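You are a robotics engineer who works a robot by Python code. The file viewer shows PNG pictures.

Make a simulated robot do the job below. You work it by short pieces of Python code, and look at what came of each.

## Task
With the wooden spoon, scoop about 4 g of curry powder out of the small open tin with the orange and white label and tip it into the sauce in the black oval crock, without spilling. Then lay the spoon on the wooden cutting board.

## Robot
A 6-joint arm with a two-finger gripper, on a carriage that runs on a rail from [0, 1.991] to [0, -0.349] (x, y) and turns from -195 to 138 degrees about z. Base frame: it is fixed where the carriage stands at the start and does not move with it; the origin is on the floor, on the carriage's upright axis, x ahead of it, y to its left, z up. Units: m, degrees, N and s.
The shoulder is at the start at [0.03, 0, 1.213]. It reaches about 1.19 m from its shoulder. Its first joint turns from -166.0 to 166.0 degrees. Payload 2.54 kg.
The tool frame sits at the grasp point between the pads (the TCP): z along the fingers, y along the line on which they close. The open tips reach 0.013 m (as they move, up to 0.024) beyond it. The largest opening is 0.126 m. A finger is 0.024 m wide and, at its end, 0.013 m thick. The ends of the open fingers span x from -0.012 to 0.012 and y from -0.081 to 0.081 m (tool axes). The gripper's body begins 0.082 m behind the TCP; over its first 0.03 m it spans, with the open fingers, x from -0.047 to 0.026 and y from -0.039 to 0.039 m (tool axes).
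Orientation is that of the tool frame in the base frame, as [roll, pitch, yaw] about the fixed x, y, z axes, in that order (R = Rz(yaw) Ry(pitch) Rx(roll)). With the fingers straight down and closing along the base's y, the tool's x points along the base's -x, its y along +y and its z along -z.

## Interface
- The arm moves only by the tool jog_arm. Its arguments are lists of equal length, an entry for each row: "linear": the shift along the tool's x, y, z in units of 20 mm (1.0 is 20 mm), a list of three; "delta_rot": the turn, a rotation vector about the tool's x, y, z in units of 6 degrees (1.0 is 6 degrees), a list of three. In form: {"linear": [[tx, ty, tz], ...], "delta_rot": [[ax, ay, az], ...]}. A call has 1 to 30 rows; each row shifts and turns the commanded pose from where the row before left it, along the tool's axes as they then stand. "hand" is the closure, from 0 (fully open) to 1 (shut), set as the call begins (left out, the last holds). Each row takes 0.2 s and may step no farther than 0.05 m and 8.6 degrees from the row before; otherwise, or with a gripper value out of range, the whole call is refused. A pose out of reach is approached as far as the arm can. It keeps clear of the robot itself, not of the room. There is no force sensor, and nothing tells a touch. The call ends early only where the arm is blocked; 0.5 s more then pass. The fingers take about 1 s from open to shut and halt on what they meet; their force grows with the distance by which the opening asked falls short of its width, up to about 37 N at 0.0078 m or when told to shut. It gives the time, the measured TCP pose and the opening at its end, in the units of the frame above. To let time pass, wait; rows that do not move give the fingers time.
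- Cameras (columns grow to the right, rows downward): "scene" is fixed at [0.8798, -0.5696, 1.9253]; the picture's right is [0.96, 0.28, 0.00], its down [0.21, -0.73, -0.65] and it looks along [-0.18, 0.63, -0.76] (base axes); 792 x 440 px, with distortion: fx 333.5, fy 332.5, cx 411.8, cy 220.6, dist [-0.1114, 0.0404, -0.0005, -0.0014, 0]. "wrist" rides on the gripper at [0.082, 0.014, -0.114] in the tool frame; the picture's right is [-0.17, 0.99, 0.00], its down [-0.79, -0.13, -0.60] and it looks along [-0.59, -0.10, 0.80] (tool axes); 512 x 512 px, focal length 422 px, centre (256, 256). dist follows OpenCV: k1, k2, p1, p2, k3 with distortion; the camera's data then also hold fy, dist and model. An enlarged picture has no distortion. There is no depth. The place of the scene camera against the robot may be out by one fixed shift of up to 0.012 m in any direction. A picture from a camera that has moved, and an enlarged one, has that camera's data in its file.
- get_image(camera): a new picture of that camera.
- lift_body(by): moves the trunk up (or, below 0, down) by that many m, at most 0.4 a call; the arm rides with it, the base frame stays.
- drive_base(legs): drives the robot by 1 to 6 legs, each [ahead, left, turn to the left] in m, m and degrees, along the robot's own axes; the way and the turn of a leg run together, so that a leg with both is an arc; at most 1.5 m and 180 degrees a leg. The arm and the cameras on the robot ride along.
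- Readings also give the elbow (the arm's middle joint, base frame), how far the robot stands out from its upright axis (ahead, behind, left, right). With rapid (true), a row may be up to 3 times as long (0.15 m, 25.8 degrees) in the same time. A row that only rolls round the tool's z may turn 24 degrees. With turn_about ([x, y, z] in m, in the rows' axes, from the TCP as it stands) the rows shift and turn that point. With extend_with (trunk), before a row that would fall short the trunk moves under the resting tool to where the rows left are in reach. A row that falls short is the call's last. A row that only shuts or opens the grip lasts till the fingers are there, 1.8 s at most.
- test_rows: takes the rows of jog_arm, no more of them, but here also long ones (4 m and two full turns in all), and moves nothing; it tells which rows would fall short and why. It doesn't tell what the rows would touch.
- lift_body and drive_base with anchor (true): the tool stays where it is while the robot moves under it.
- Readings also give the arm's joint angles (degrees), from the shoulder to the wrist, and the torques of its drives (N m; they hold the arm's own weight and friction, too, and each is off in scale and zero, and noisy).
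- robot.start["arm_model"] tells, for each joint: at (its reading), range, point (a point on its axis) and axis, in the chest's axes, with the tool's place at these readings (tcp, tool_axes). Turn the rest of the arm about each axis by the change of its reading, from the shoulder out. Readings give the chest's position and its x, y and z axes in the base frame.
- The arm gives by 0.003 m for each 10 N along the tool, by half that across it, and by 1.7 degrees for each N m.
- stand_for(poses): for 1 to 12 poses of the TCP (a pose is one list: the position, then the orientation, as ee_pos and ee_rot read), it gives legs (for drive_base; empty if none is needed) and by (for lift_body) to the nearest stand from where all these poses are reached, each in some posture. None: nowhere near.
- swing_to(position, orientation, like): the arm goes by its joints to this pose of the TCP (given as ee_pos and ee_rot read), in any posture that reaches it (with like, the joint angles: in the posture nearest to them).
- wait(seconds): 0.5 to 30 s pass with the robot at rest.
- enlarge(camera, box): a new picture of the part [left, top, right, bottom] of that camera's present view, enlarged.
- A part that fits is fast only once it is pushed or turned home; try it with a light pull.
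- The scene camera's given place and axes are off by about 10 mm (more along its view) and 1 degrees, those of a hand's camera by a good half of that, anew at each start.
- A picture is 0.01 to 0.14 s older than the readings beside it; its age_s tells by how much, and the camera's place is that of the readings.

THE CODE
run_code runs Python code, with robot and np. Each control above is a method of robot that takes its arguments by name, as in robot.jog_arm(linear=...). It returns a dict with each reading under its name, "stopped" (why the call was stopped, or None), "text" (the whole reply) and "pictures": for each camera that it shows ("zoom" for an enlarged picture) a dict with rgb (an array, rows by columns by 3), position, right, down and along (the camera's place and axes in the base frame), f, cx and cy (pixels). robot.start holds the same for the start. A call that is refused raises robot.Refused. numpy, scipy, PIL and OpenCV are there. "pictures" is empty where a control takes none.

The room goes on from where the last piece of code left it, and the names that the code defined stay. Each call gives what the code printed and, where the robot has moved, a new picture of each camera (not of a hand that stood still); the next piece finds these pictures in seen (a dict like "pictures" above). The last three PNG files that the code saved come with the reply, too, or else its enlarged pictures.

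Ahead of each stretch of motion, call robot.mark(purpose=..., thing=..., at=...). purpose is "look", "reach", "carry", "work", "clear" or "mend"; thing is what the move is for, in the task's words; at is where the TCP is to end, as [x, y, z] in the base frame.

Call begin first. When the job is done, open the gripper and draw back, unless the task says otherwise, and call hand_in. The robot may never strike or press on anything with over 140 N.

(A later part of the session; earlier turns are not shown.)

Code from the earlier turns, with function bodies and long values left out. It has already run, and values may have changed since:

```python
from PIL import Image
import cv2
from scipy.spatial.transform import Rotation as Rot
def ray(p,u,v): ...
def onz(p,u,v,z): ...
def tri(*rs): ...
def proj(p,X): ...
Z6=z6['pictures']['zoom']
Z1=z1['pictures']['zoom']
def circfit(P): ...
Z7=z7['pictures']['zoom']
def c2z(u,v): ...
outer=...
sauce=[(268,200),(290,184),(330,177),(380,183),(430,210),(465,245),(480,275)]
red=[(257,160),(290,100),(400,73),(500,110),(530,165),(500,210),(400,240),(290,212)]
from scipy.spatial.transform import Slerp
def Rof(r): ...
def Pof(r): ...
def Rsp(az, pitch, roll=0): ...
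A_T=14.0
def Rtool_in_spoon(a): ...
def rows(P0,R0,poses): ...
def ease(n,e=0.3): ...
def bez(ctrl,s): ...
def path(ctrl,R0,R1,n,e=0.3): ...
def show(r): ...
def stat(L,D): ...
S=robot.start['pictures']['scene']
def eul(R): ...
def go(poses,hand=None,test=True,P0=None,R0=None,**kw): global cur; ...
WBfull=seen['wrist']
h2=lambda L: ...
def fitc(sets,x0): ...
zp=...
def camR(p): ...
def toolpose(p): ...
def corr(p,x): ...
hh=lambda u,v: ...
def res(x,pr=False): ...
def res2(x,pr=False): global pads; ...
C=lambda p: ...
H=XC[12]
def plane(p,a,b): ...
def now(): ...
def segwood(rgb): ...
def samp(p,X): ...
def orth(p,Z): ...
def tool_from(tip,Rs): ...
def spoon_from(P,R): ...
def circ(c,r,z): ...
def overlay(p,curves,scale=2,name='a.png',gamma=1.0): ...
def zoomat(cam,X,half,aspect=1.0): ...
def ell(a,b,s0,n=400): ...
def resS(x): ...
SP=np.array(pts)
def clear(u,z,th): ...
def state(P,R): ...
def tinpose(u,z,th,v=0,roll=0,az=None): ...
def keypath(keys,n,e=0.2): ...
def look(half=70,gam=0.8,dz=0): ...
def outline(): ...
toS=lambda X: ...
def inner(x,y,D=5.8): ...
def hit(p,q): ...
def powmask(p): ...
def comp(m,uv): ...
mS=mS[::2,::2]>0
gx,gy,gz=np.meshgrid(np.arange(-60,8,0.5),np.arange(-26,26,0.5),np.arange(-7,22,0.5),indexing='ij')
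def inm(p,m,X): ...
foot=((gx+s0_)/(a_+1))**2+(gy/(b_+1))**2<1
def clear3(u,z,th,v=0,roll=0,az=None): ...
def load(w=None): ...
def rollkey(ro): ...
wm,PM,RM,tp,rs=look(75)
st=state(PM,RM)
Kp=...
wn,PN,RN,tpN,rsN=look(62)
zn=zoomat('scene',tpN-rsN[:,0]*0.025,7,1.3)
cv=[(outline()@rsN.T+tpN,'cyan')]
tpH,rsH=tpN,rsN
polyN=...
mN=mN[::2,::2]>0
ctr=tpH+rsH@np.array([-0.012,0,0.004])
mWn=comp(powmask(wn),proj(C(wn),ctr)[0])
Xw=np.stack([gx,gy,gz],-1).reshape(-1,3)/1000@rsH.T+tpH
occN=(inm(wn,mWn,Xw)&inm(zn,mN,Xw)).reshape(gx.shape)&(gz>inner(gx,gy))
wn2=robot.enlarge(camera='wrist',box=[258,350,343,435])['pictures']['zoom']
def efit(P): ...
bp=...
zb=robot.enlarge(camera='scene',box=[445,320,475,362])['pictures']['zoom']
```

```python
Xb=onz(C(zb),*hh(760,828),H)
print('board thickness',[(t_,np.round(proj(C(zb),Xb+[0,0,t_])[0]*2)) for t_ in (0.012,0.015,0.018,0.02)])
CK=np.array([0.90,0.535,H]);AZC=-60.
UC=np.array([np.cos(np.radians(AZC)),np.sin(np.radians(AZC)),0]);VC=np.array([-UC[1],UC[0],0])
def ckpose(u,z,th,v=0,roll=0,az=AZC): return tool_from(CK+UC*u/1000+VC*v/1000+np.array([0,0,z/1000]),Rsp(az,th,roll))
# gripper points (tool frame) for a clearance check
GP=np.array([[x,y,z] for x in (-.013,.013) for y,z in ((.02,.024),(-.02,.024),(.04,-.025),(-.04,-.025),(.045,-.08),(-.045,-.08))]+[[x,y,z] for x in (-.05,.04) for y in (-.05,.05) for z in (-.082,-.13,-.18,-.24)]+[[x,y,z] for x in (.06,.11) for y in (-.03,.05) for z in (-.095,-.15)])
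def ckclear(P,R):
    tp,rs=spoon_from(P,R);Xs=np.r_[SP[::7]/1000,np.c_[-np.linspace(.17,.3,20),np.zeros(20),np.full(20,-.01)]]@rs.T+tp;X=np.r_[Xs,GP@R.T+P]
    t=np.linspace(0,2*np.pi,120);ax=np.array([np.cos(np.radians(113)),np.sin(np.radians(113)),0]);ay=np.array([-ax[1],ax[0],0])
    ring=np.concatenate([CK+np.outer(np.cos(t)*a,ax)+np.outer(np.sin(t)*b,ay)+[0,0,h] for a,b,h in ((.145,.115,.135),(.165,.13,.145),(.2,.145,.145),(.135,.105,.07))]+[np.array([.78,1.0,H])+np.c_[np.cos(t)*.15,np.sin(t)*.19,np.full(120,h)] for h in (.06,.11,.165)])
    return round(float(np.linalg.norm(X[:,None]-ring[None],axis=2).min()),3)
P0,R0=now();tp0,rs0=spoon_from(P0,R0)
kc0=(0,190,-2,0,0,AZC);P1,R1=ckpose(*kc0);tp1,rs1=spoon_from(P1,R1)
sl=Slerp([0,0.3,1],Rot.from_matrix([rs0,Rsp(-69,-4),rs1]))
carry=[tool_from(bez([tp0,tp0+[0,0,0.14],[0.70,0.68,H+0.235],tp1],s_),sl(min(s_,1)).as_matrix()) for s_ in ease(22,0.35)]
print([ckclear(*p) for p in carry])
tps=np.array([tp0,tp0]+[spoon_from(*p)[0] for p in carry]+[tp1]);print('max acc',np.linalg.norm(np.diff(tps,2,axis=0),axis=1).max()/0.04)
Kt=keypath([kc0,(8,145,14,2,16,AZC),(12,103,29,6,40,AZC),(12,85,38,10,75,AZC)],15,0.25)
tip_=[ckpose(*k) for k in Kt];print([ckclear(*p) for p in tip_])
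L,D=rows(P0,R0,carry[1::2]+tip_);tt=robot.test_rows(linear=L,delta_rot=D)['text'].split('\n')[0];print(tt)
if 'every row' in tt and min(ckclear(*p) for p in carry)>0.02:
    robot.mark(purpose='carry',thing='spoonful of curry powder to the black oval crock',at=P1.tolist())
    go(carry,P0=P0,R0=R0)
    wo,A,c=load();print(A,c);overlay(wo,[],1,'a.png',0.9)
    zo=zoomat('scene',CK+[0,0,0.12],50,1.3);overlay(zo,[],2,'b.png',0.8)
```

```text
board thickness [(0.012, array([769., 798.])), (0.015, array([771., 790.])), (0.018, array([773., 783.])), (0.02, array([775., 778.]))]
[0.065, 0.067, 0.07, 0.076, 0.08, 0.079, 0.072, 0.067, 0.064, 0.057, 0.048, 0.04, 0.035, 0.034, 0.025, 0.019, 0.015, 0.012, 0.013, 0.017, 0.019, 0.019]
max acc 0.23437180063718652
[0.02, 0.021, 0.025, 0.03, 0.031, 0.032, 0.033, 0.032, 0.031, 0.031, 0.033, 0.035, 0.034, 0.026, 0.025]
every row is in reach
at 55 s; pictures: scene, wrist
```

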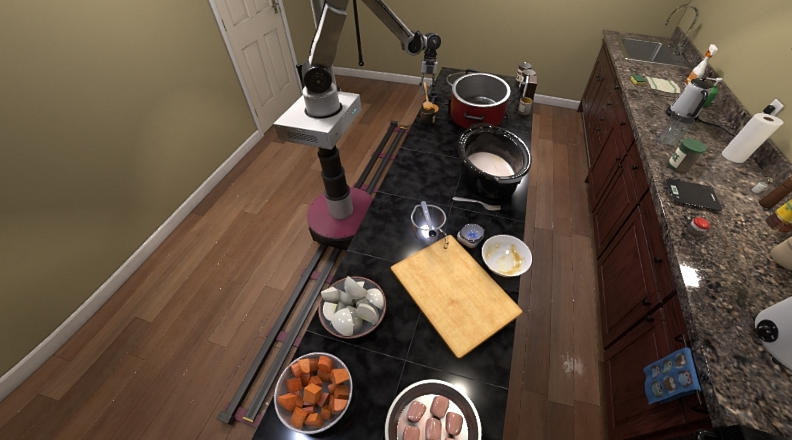

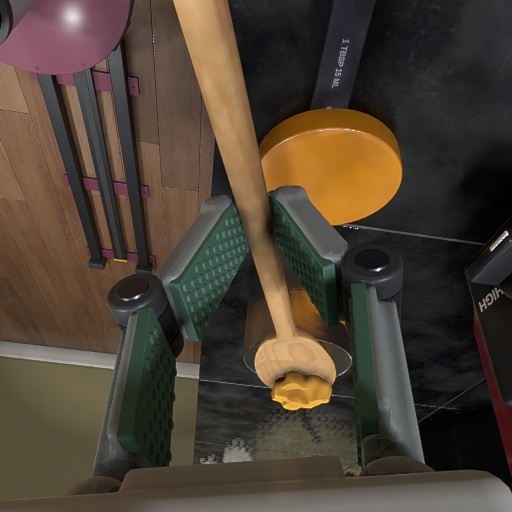

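```python
kc0=(0,208,0,0,0,AZC);P1,R1=ckpose(*kc0);tp1,rs1=spoon_from(P1,R1)
sl=Slerp([0,0.3,1],Rot.from_matrix([rs0,Rsp(-69,-3),rs1]))
carry=[tool_from(bez([tp0,tp0+[0,0,0.15],[0.69,0.66,H+0.25],tp1],s_),sl(min(s_,1)).as_matrix()) for s_ in ease(22,0.35)]
print([ckclear(*p) for p in carry])
Kt=keypath([kc0,(8,150,14,2,16,AZC),(12,105,29,6,40,AZC),(12,88,38,10,75,AZC)],15,0.25)
tip_=[ckpose(*k) for k in Kt];print([ckclear(*p) for p in tip_])
L,D=rows(P0,R0,carry[1::2]+tip_);tt=robot.test_rows(linear=L,delta_rot=D)['text'].split('\n')[0];print(tt)
if 'every row' in tt and min(ckclear(*p) for p in carry)>0.025:
    robot.mark(purpose='carry',thing='spoonful of curry powder to the black oval crock',at=P1.tolist())
    go(carry,P0=P0,R0=R0)
    wo,A,c=load();print(A,c);overlay(wo,[],1,'a.png',0.9)
    zo=zoomat('scene',CK+[0,0,0.12],50,1.3);overlay(zo,[],2,'b.png',0.8)
```

```text
[0.065, 0.067, 0.07, 0.077, 0.081, 0.08, 0.074, 0.072, 0.072, 0.068, 0.061, 0.057, 0.056, 0.056, 0.05, 0.046, 0.042, 0.039, 0.038, 0.038, 0.038, 0.038]
[0.038, 0.038, 0.04, 0.043, 0.04, 0.038, 0.036, 0.035, 0.033, 0.033, 0.035, 0.037, 0.037, 0.029, 0.028]
every row is in reach
rows 22 max step 0.0443298181109909 0.9476380777780206
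{'t': 59.5, 'ee_pos': [0.812, 0.6881, 1.203], 'ee_rot': [-174.5, 13.8, 120.3], 'finger_gap': 0.0102, 'joint angles': [1.1, 39.0, 0.0, 108.4, -14.6, 87.5, 59.2], 'stopped': None}
err [-0.0011 -0.0009 -0.0003] [-0.0814 -0.2795 -0.2843]
29450 [261.4838 282.8125]
at 59 s; pictures: scene, wrist, a.png, b.png
```

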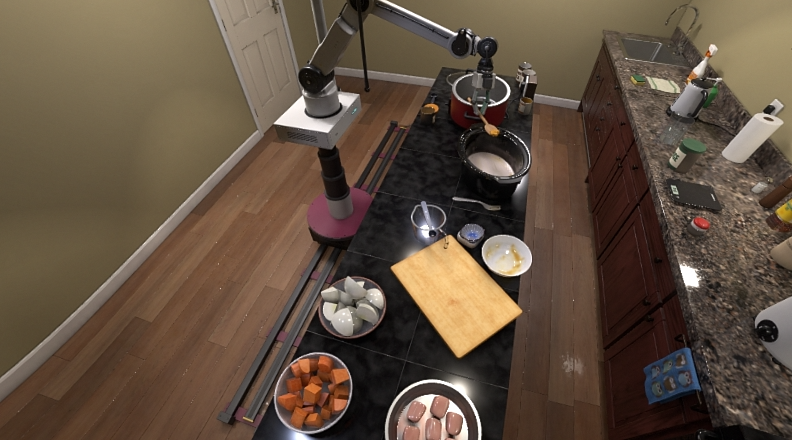

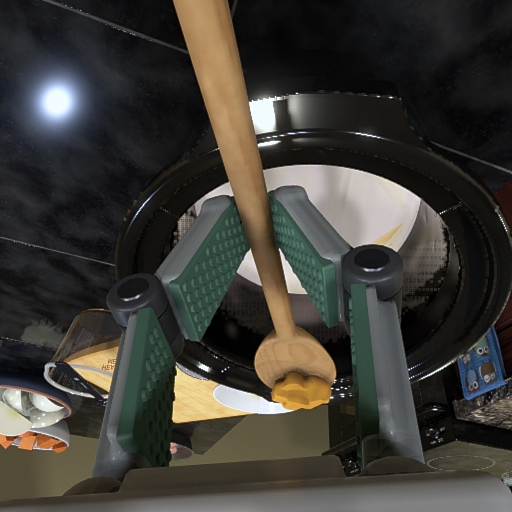

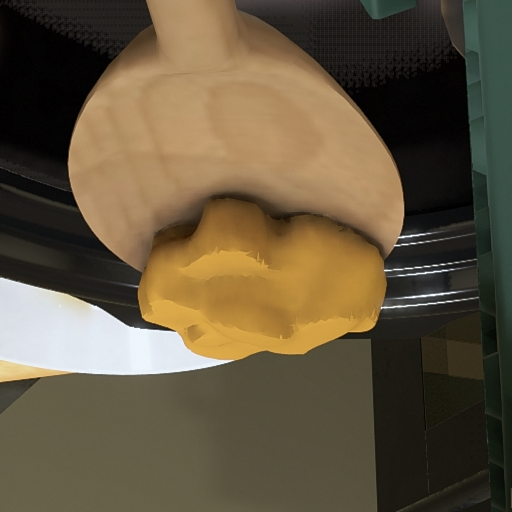

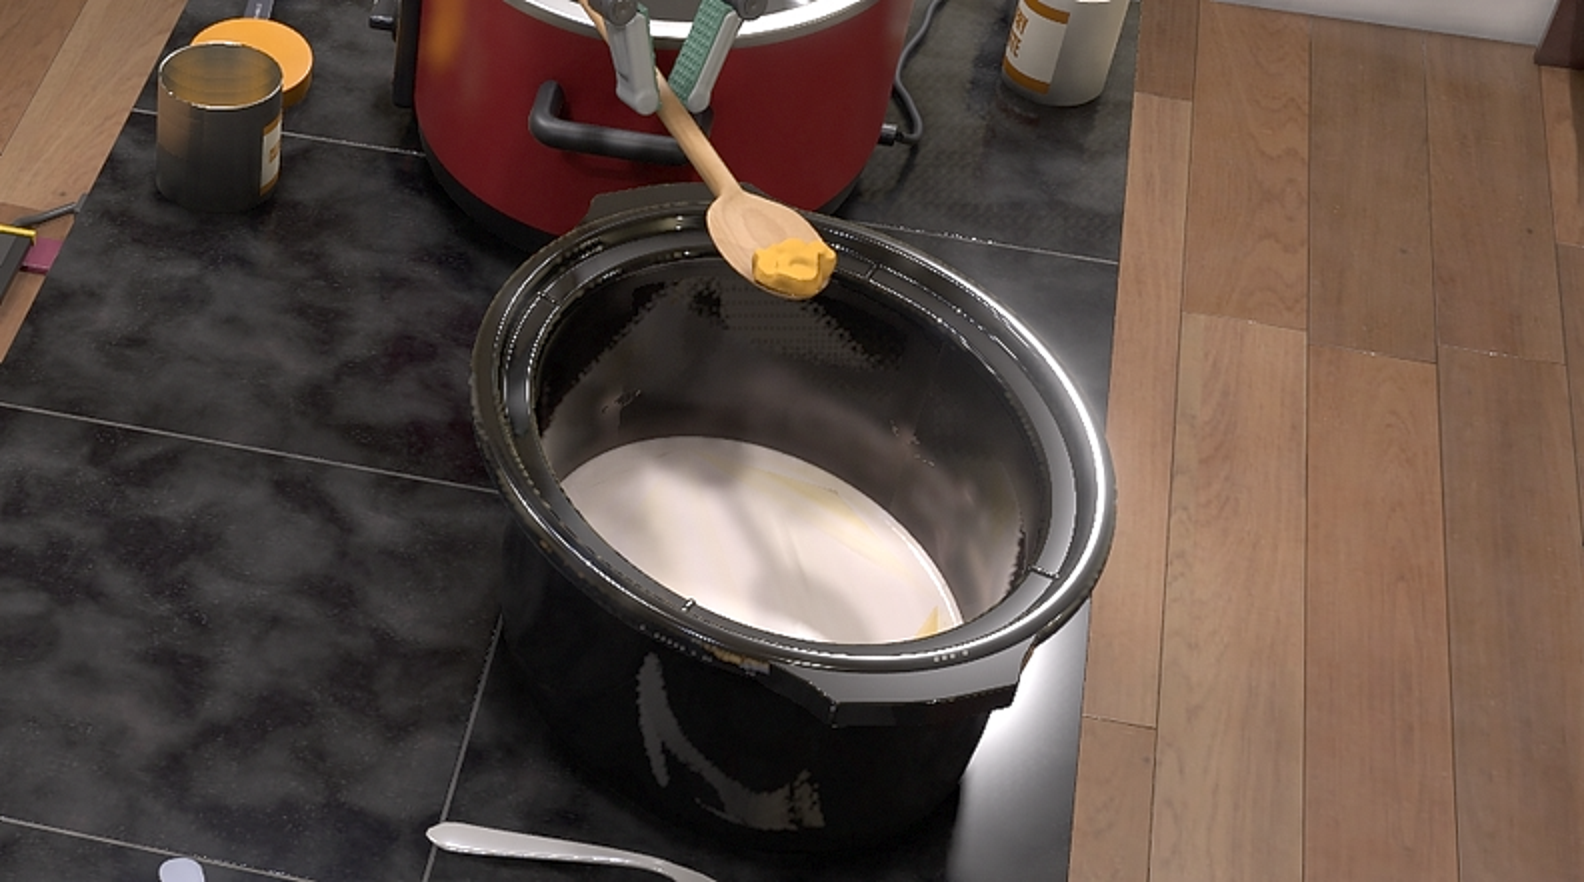

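```python
robot.mark(purpose='work',thing='tip the curry powder into the sauce in the black oval crock',at=tip_[-1][0].tolist())
go(tip_,P0=P1,R0=R1);kcur=Kt[-1]
wp,A,c=load();print(A,c);overlay(wp,[],1,'a.png',0.9)
zp=zoomat('scene',CK+[0,0,0.10],45,1.3);overlay(zp,[],2,'b.png',0.9)
```

```text
rows 15 max step 0.006700407427952301 12.7712957859401
Traceback (most recent call last):
  File "code43", line 2, in <module>
    go(tip_,P0=P1,R0=R1);kcur=Kt[-1]
    ~~^^^^^^^^^^^^^^^^^^
  File "code11", line 8, in go
    cur=robot.jog_arm(linear=L,delta_rot=D,**kw);show(cur);LOG.append(cur)
Refused: row 11 steps farther than a row can; nothing moved
at 59 s; pictures: scene, wrist
```

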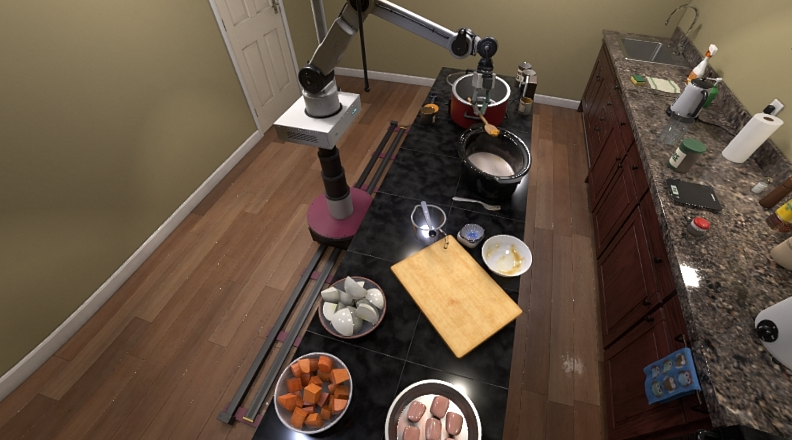

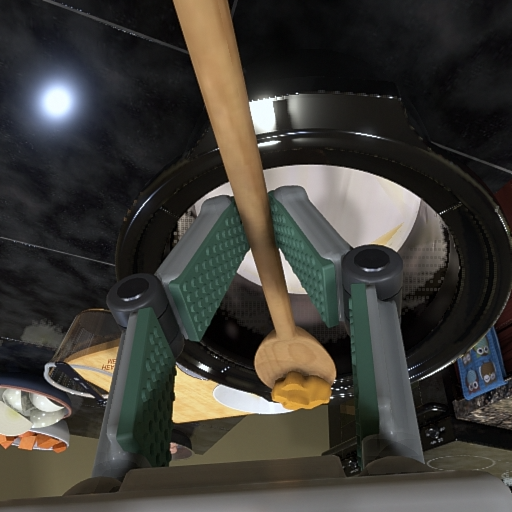

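```python
def retime(poses,n,e=0.25,dp=0.04,da=6.5):
    Ps=np.array([p for p,_ in poses]);Rs=Rot.from_matrix([r for _,r in poses])
    d=np.hypot(np.linalg.norm(np.diff(Ps,axis=0),axis=1)/dp,np.degrees((Rs[:-1].inv()*Rs[1:]).magnitude())/da)+1e-9
    t=np.r_[0,np.cumsum(d)];t/=t[-1];s=np.minimum(ease(n,e),1);sl=Slerp(t,Rs)
    return [(np.array([np.interp(x,t,Ps[:,i]) for i in range(3)]),sl(x).as_matrix()) for x in s]
Kd=keypath([kc0,(8,150,14,2,16,AZC),(12,105,29,6,40,AZC),(12,88,38,10,75,AZC)],200,0.25)
tip_=retime([(P1,R1)]+[ckpose(*k) for k in Kd],17)
print(min(ckclear(*p) for p in tip_))
robot.mark(purpose='work',thing='tip the curry powder into the sauce in the black oval crock',at=tip_[-1][0].tolist())
go(tip_,P0=P1,R0=R1);kcur=Kd[-1]
wp,A,c=load();print(A,c);overlay(wp,[],1,'a.png',0.9)
zp=zoomat('scene',CK+[0,0,0.10],45,1.3);overlay(zp,[],2,'b.png',0.9)
```

```text
0.028
rows 17 max step 0.006618196827635357 6.781060658536385
{'t': 63.2, 'ee_pos': [0.8305, 0.6374, 1.1808], 'ee_rot': [119.4, -32.7, 104.6], 'finger_gap': 0.01, 'joint angles': [20.9, 37.3, 0.0, 134.8, 60.3, 56.6, 53.8], 'stopped': None}
err [-0.0022 -0.0014  0.0012] [-0.0845 -0.2335 -0.0582]
253 [ 71.8103 344.6838]
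at 64 s; pictures: scene, wrist, a.png, b.png
```

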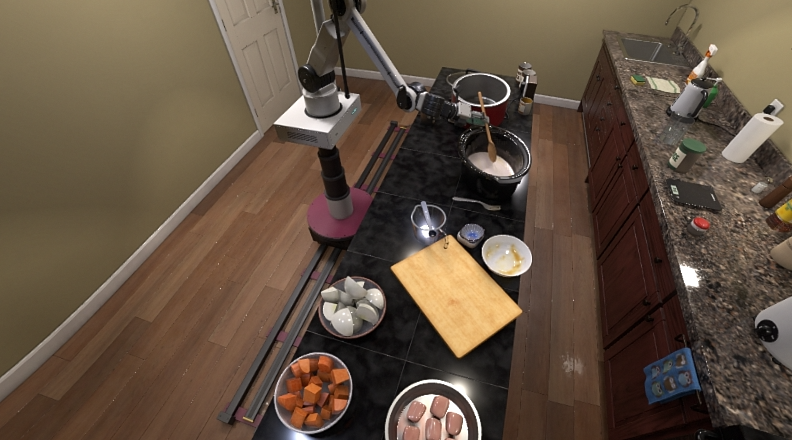

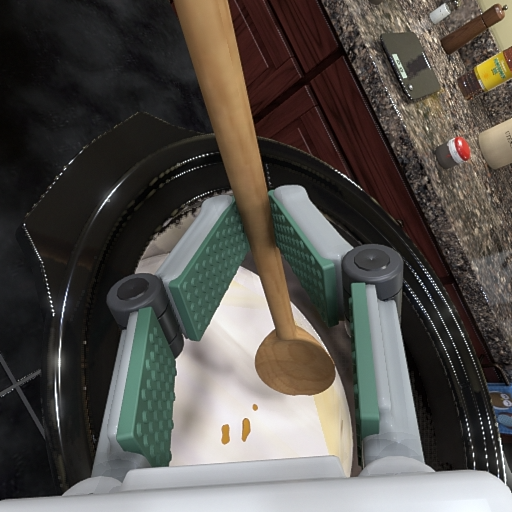

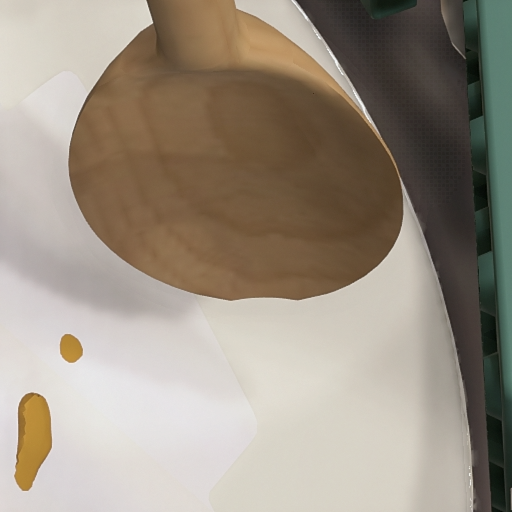

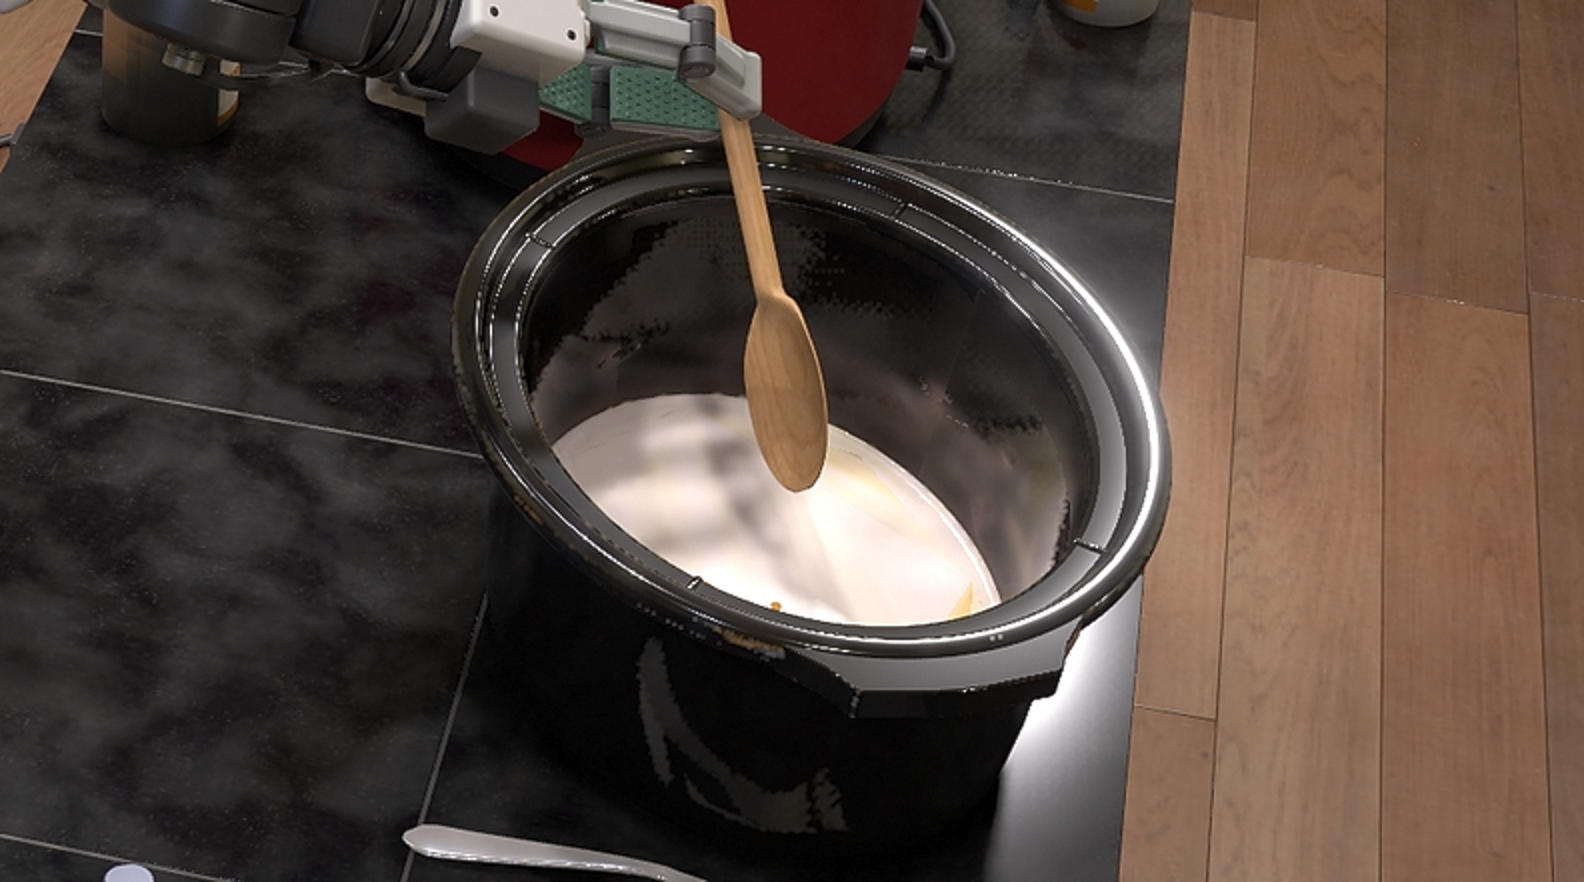

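```python
wq=robot.enlarge(camera='wrist',box=[195,375,285,465])['pictures']['zoom'];overlay(wq,[],1,'a.png',1.0)
AZB=-40.5
Rb=Rsp(AZB,0)@Rtool_in_spoon(A_T)
P0,R0=now()
P1=np.array([0.835,0.555,1.205])
up=retime([(P0,R0)]+path([P0,P0+[0,0,0.04],P1+[0,0.02,0.015],P1],R0,Rb,200,0.25),16)
print([ckclear(*p) for p in up])
robot.mark(purpose='carry',thing='wooden spoon to the wooden cutting board',at=[0.85,-0.025,1.022])
if min(ckclear(*p) for p in up)>0.02:
    if go(up,P0=P0,R0=R0):
        cur=robot.drive_base(legs=[[0,-0.56,0]]);show(cur)
```

```text
[0.029, 0.036, 0.047, 0.056, 0.062, 0.067, 0.072, 0.076, 0.077, 0.075, 0.073, 0.067, 0.061, 0.057, 0.054, 0.054]
rows 16 max step 0.009429529404225333 7.175504605387637
{'t': 67.1, 'ee_pos': [0.8347, 0.5526, 1.2048], 'ee_rot': [179.7, 14.1, 139.1], 'finger_gap': 0.01, 'joint angles': [12.8, 39.9, 0.0, 107.3, -6.3, 77.4, 28.4], 'stopped': None}
err [-0.0003 -0.0024 -0.0002] [ 0.1554 -0.2656 -0.3272]
{'t': 70.7, 'ee_pos': [0.832, -0.0225, 1.2044], 'ee_rot': [179.7, 14.1, 138.3], 'finger_gap': 0.01, 'joint angles': [12.8, 39.9, 0.0, 107.3, -6.4, 77.4, 28.4], 'stopped': None}
at 71 s; pictures: scene, wrist, a.png
```

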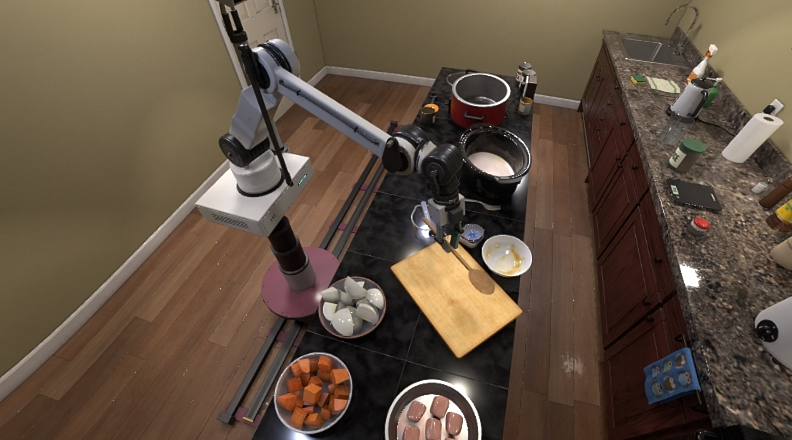

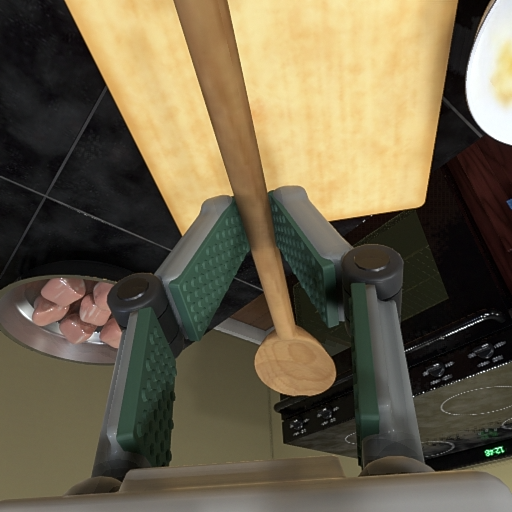

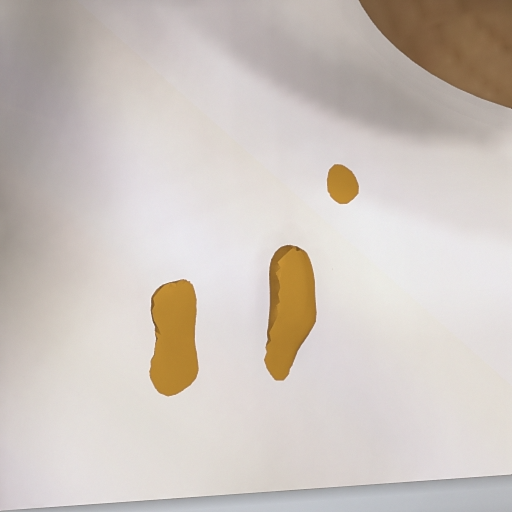

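```python
WR=robot.get_image(camera='wrist')['pictures']['wrist']
print('corner',tri(ray(C(WR),424,206),ray(C(Z6),604,295)))
# board edges seen from the wrist against those seen from the scene, for several heights
for zt in (0.990,0.994,0.998):
    b=[onz(C(Z6),*q,zt) for q in [(288,185),(429,107),(605,295),(450,407)]];ax=(b[2]-b[1]+b[3]-b[0]);ax/=np.linalg.norm(ax);ay=np.array([-ax[1],ax[0],0])
    wl_=[onz(C(WR),*q,zt)@ay for q in [(66,0),(180,232)]];wr_=[onz(C(WR),*q,zt)@ay for q in [(458,0),(426,198)]]
    print(zt,'wrist width',np.mean(wr_)-np.mean(wl_),np.round(wl_,4),np.round(wr_,4),'scene',np.round([x@ay for x in b],4))
ZB=H+0.016
Pb_=np.array([0.867,-0.039,0])+np.array([np.cos(np.radians(AZB)),np.sin(np.radians(AZB)),0])*(-0.022);Pb_[2]=ZB+0.0275
P0,R0=now();print(P0,Pb_)
robot.mark(purpose='carry',thing='wooden spoon onto the wooden cutting board',at=Pb_.tolist())
sv=ease(11,0.4)
go(path([P0,P0+[0.01,0,-0.06],Pb_+[0,0,0.05],Pb_+[0,0,0.002]],R0,Rb,11,0.4),P0=P0,R0=R0);print(cur['joint torques'])
wr_,A,c=load();overlay(wr_,[],1,'a.png',1.0)
zr_=zoomat('scene',Pb_,50,1.3);overlay(zr_,[],2,'b.png',1.2)
```

```text
corner (array([ 1.0833, -0.059 ,  0.9916]), [0.0021, 0.0021])
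0.99 wrist width 0.252789920113331 [0.4096 0.4094] [0.6621 0.6625] scene [0.4112 0.6591 0.6585 0.4118]
0.994 wrist width 0.24947702459435794 [0.4114 0.4111] [0.6605 0.661 ] scene [0.4101 0.6569 0.6563 0.4107]
0.998 wrist width 0.24616412907538499 [0.4131 0.4129] [0.6589 0.6594] scene [0.4089 0.6546 0.654  0.4095]
[ 0.8323 -0.0227  1.2037] [ 0.8503 -0.0247  1.0214]
rows 11 max step 0.02920150977946286 0.1789379317274722
{'t': 73.4, 'ee_pos': [0.8506, -0.0247, 1.0231], 'ee_rot': [179.7, 14.2, 139.4], 'finger_gap': 0.01, 'joint angles': [12.6, 52.8, 0.0, 124.1, -6.2, 77.3, 27.6], 'stopped': None}
err [ 0.0003  0.     -0.0003] [ 0.0911 -0.3411 -0.0269]
[0.17, -42.68, -0.62, -19.27, -0.05, -0.18, 0.06]
at 73 s; pictures: scene, wrist, a.png, b.png
```

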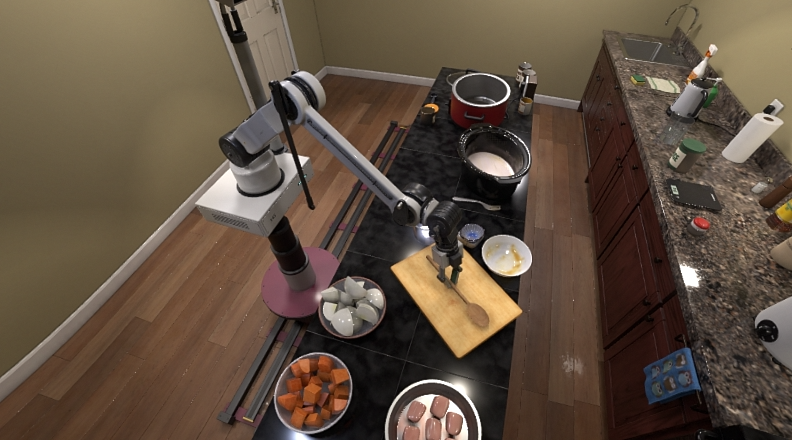

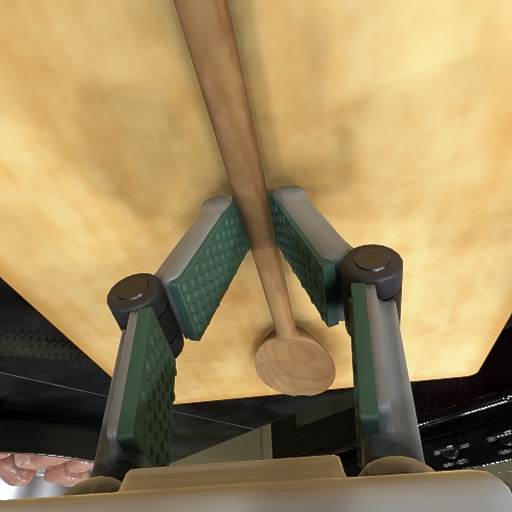

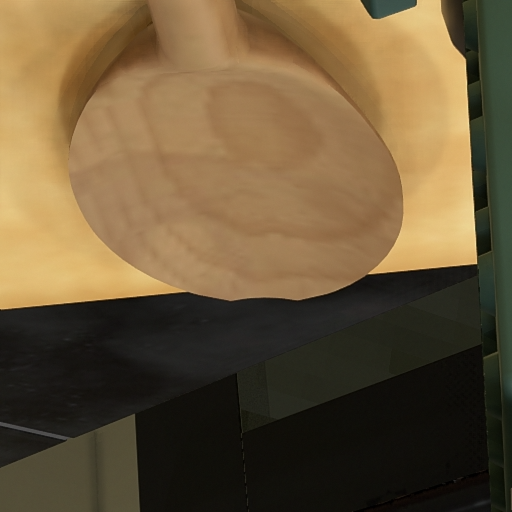

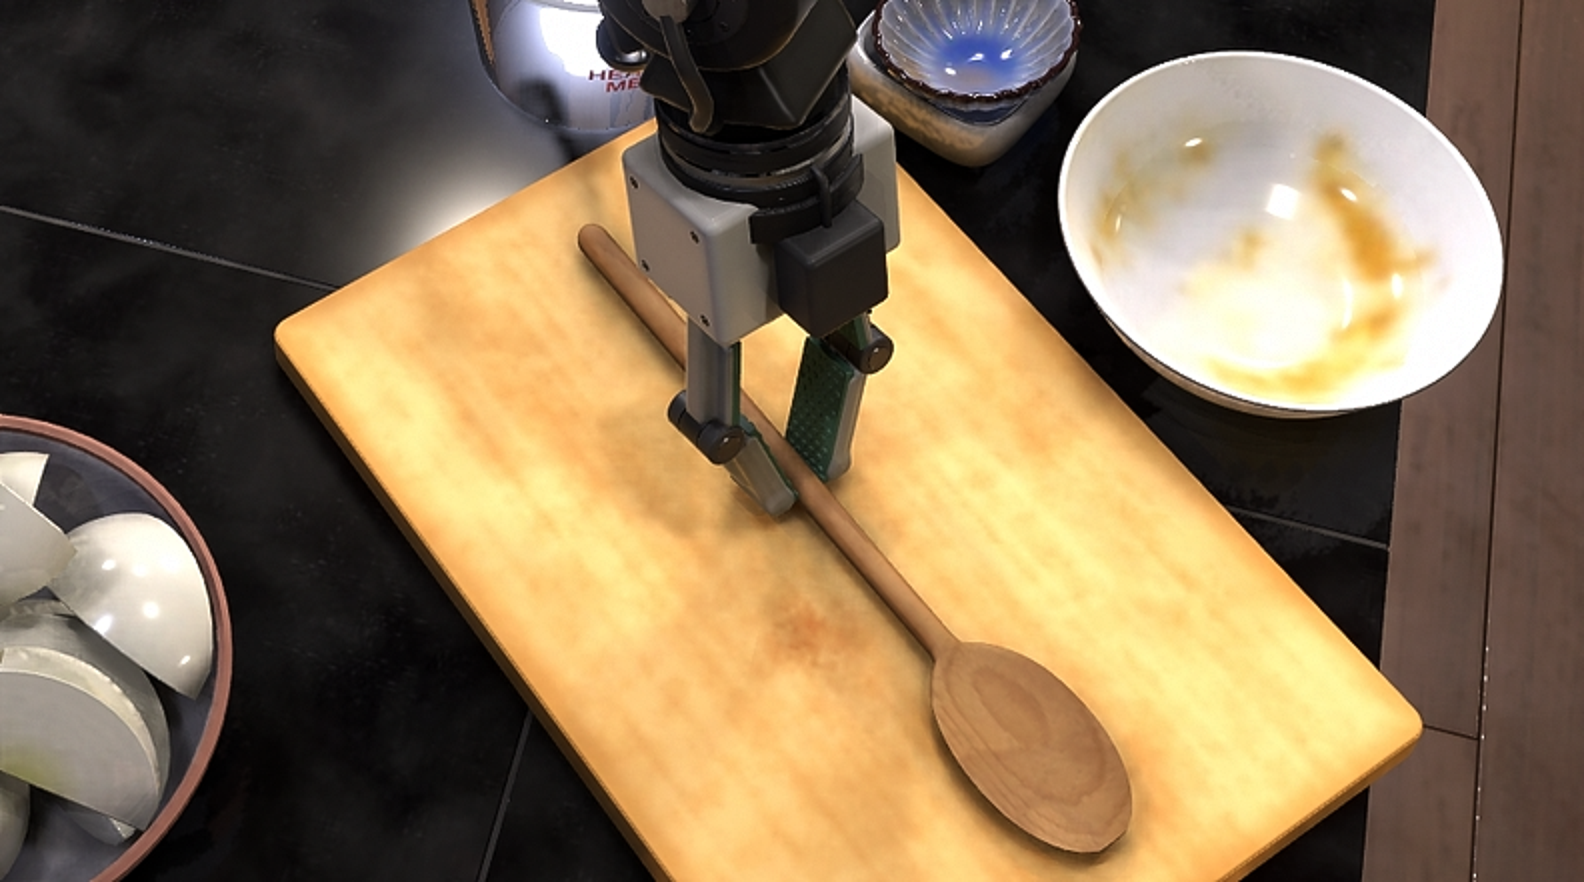

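```python
WS=robot.get_image(camera='wrist')['pictures']['wrist']
for zt in (0.990,0.994,0.998):
    f=lambda p,L:np.mean([onz(C(p),*q,zt)@ay for q in L])
    print(zt,f(WR,[(458,0),(426,198)])-f(WR,[(66,0),(180,232)]),f(WS,[(511,313),(481,367)])-f(WS,[(0,282),(110,375)]))
P0,R0=now();Pd=P0+[0,0,-0.0018]
robot.mark(purpose='carry',thing='wooden spoon onto the wooden cutting board',at=Pd.tolist())
go([(P0+[0,0,-0.0012],R0),(Pd,R0)],P0=P0,R0=R0,test=False)
Pend=Pd+np.array([-0.12,0.02,0.22])
robot.mark(purpose='clear',thing='wooden spoon',at=Pend.tolist())
go([(Pd,R0)]*3,hand=0.6,P0=Pd,R0=R0,test=False)
go(path([Pd,Pd+[0,0,0.12],Pd+[-0.03,0.005,0.19],Pend],R0,R0,11,0.35),hand=0.0,P0=Pd,R0=R0)
f1=zoomat('scene',np.array([0.867,-0.039,H]),75,1.3);overlay(f1,[],1,'a.png',1.1)
f2=robot.enlarge(camera='scene',box=[385,85,545,215])['pictures']['zoom'];overlay(f2,[],2,'b.png',0.8)
Sf=robot.get_image(camera='scene')['pictures']['scene']
d=np.abs(Sf['rgb'].astype(int)-S['rgb'].astype(int)).sum(2)
Image.fromarray(np.clip(d*2,0,255).astype(np.uint8)).resize((1584,880)).save('c.png')
```

```text
0.99 0.25278992011333107 0.26172093666089924
0.994 0.24947702459435794 0.25329182795697214
0.998 0.24616412907538499 0.24486271925304487
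rows 2 max step 0.00120000000000009 0.0
{'t': 73.9, 'ee_pos': [0.8505, -0.0256, 1.022], 'ee_rot': [179.7, 14.2, 139.4], 'finger_gap': 0.01, 'joint angles': [12.6, 52.9, 0.0, 124.1, -6.2, 77.2, 27.6], 'stopped': None}
err [-0.0001 -0.0014  0.0007] [0.0471 0.0297 0.0123]
rows 3 max step 0.0 0.0
{'t': 75.0, 'ee_pos': [0.8505, -0.0256, 1.0224], 'ee_rot': [-180.0, 13.9, 139.4], 'finger_gap': 0.0494, 'joint angles': [12.6, 53.1, 0.0, 123.9, -6.4, 77.6, 27.6], 'stopped': None}
err [-0.0001 -0.0014  0.0011] [ 0.0214  0.4468 -0.0607]
rows 11 max step 0.03992275132113297 5.5588732837801605e-15
{'t': 77.7, 'ee_pos': [0.7294, -0.0046, 1.2419], 'ee_rot': [179.8, 14.1, 139.4], 'finger_gap': 0.1246, 'joint angles': [13.4, 25.3, 0.0, 110.7, -6.2, 77.3, 26.7], 'stopped': None}
err [-0.0012 -0.0004  0.0006] [ 0.0386  0.1687 -0.0122]
at 78 s; pictures: scene, wrist, a.png, b.png, c.png
```

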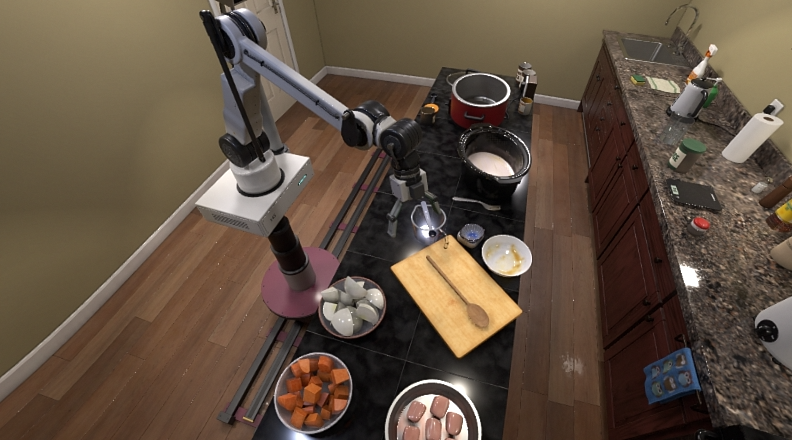

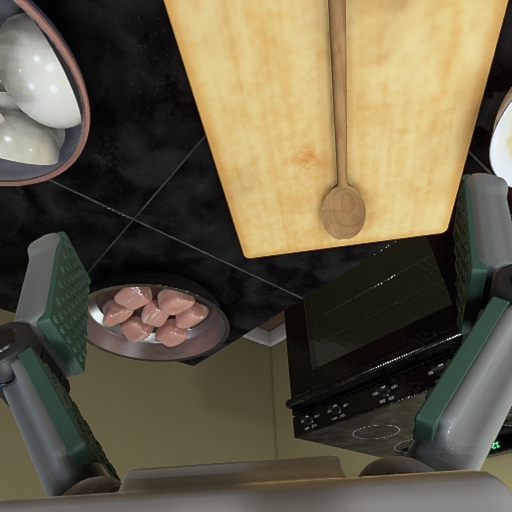

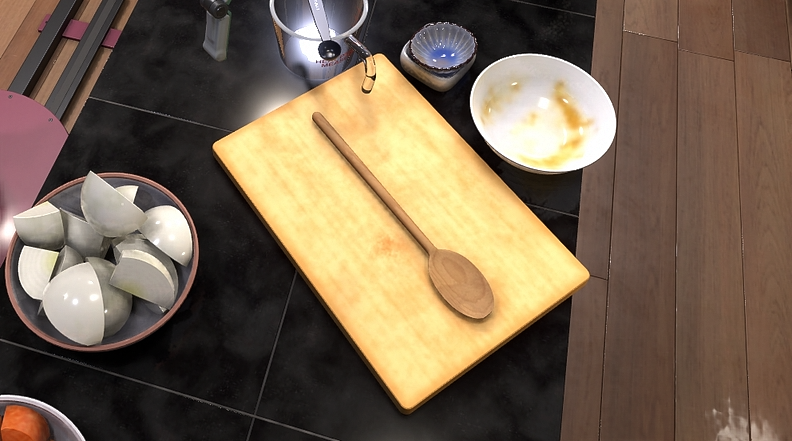

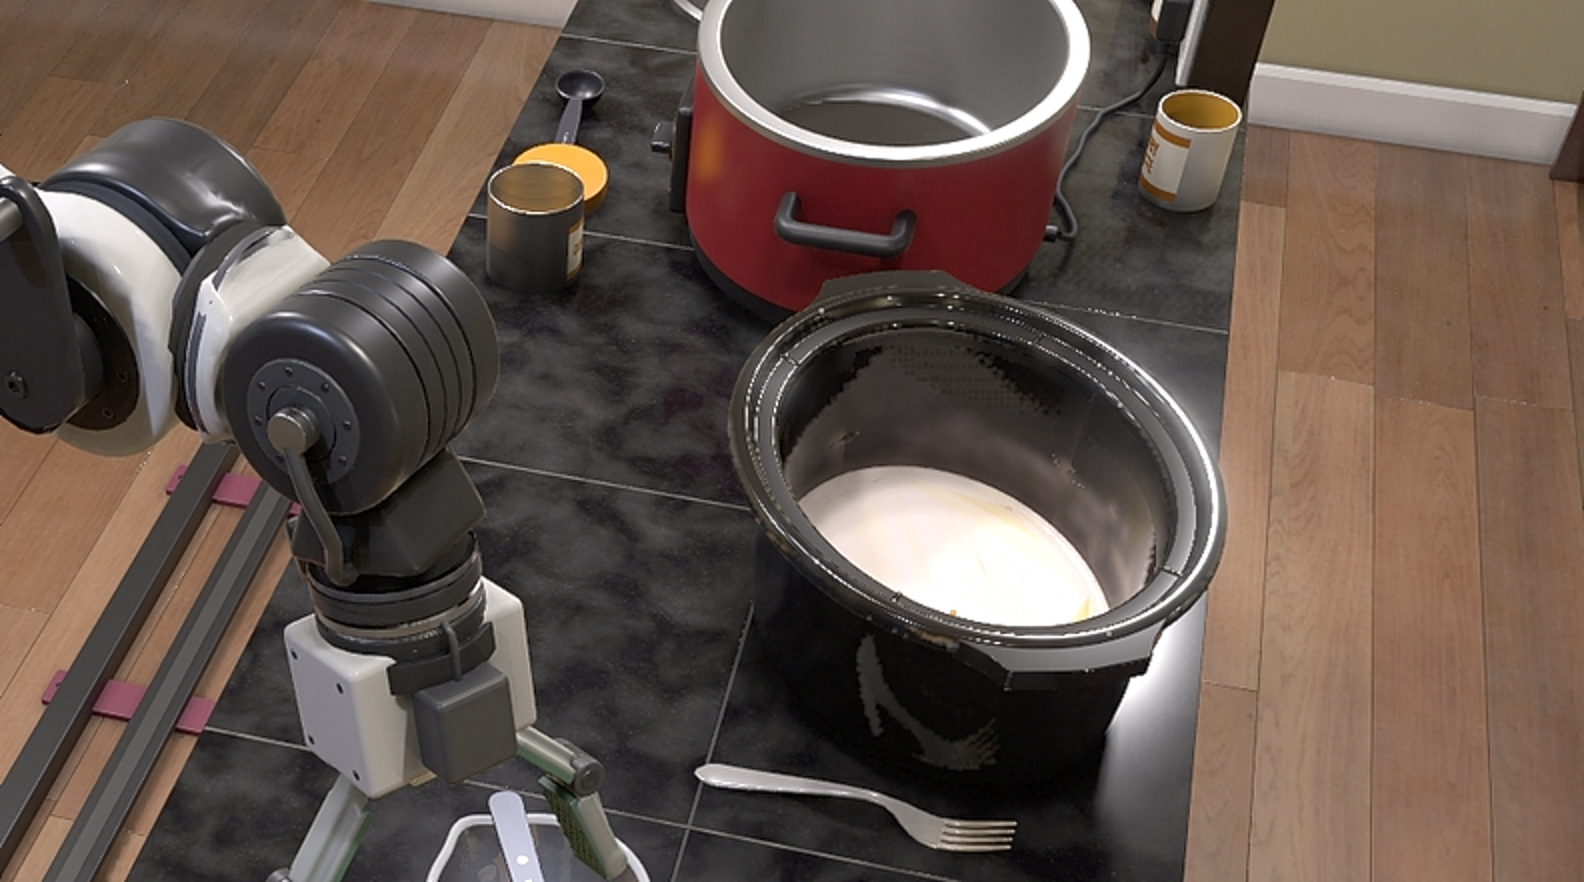

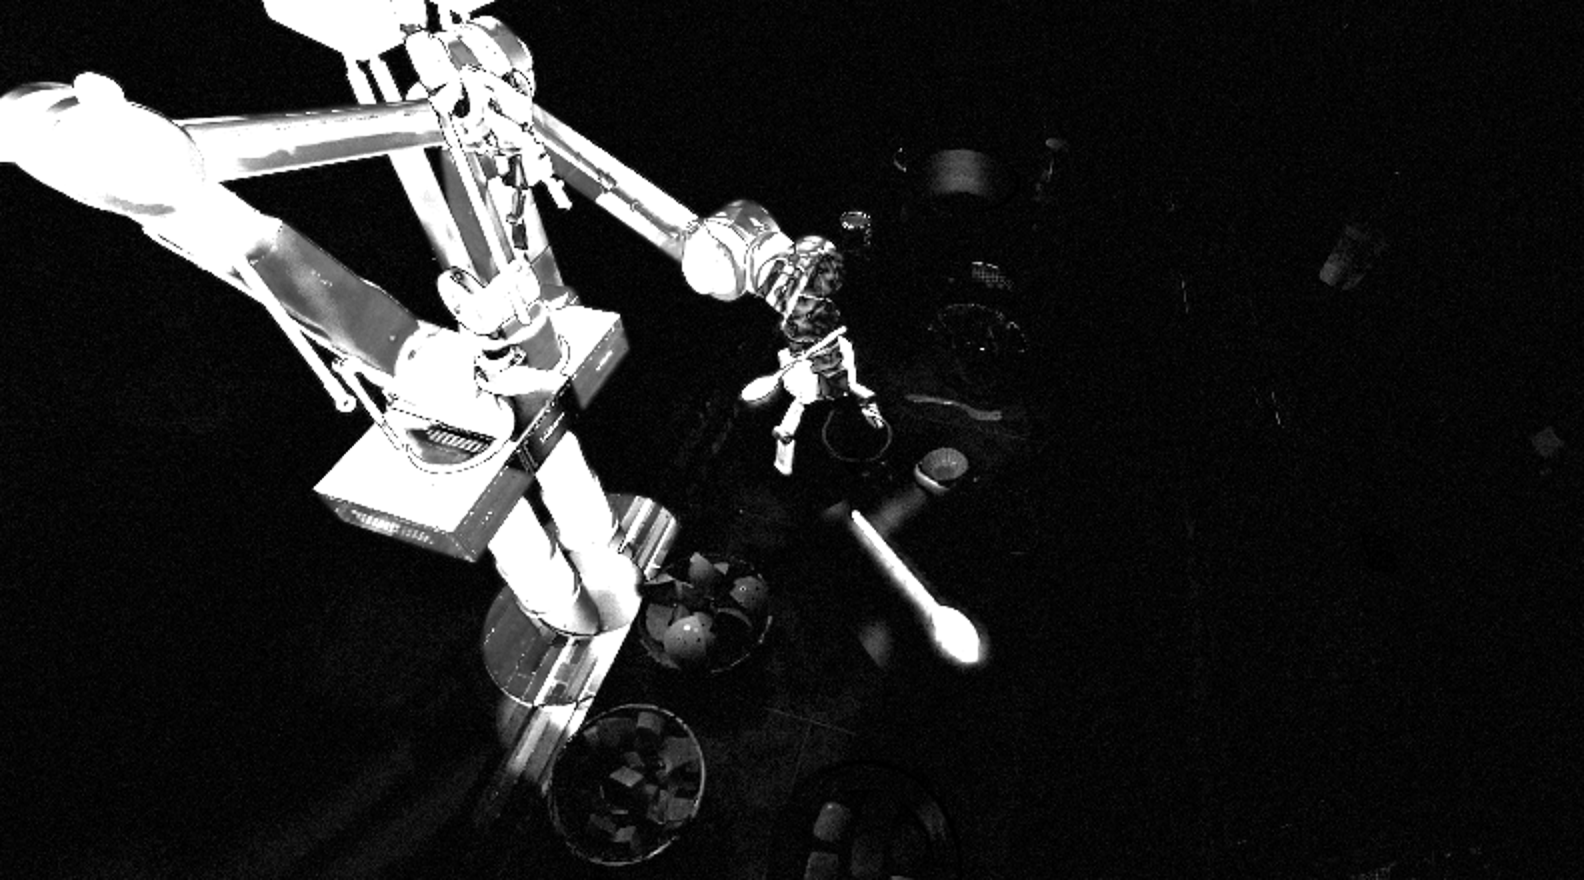

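Request:
hand_in()

```text
Handed in.
```

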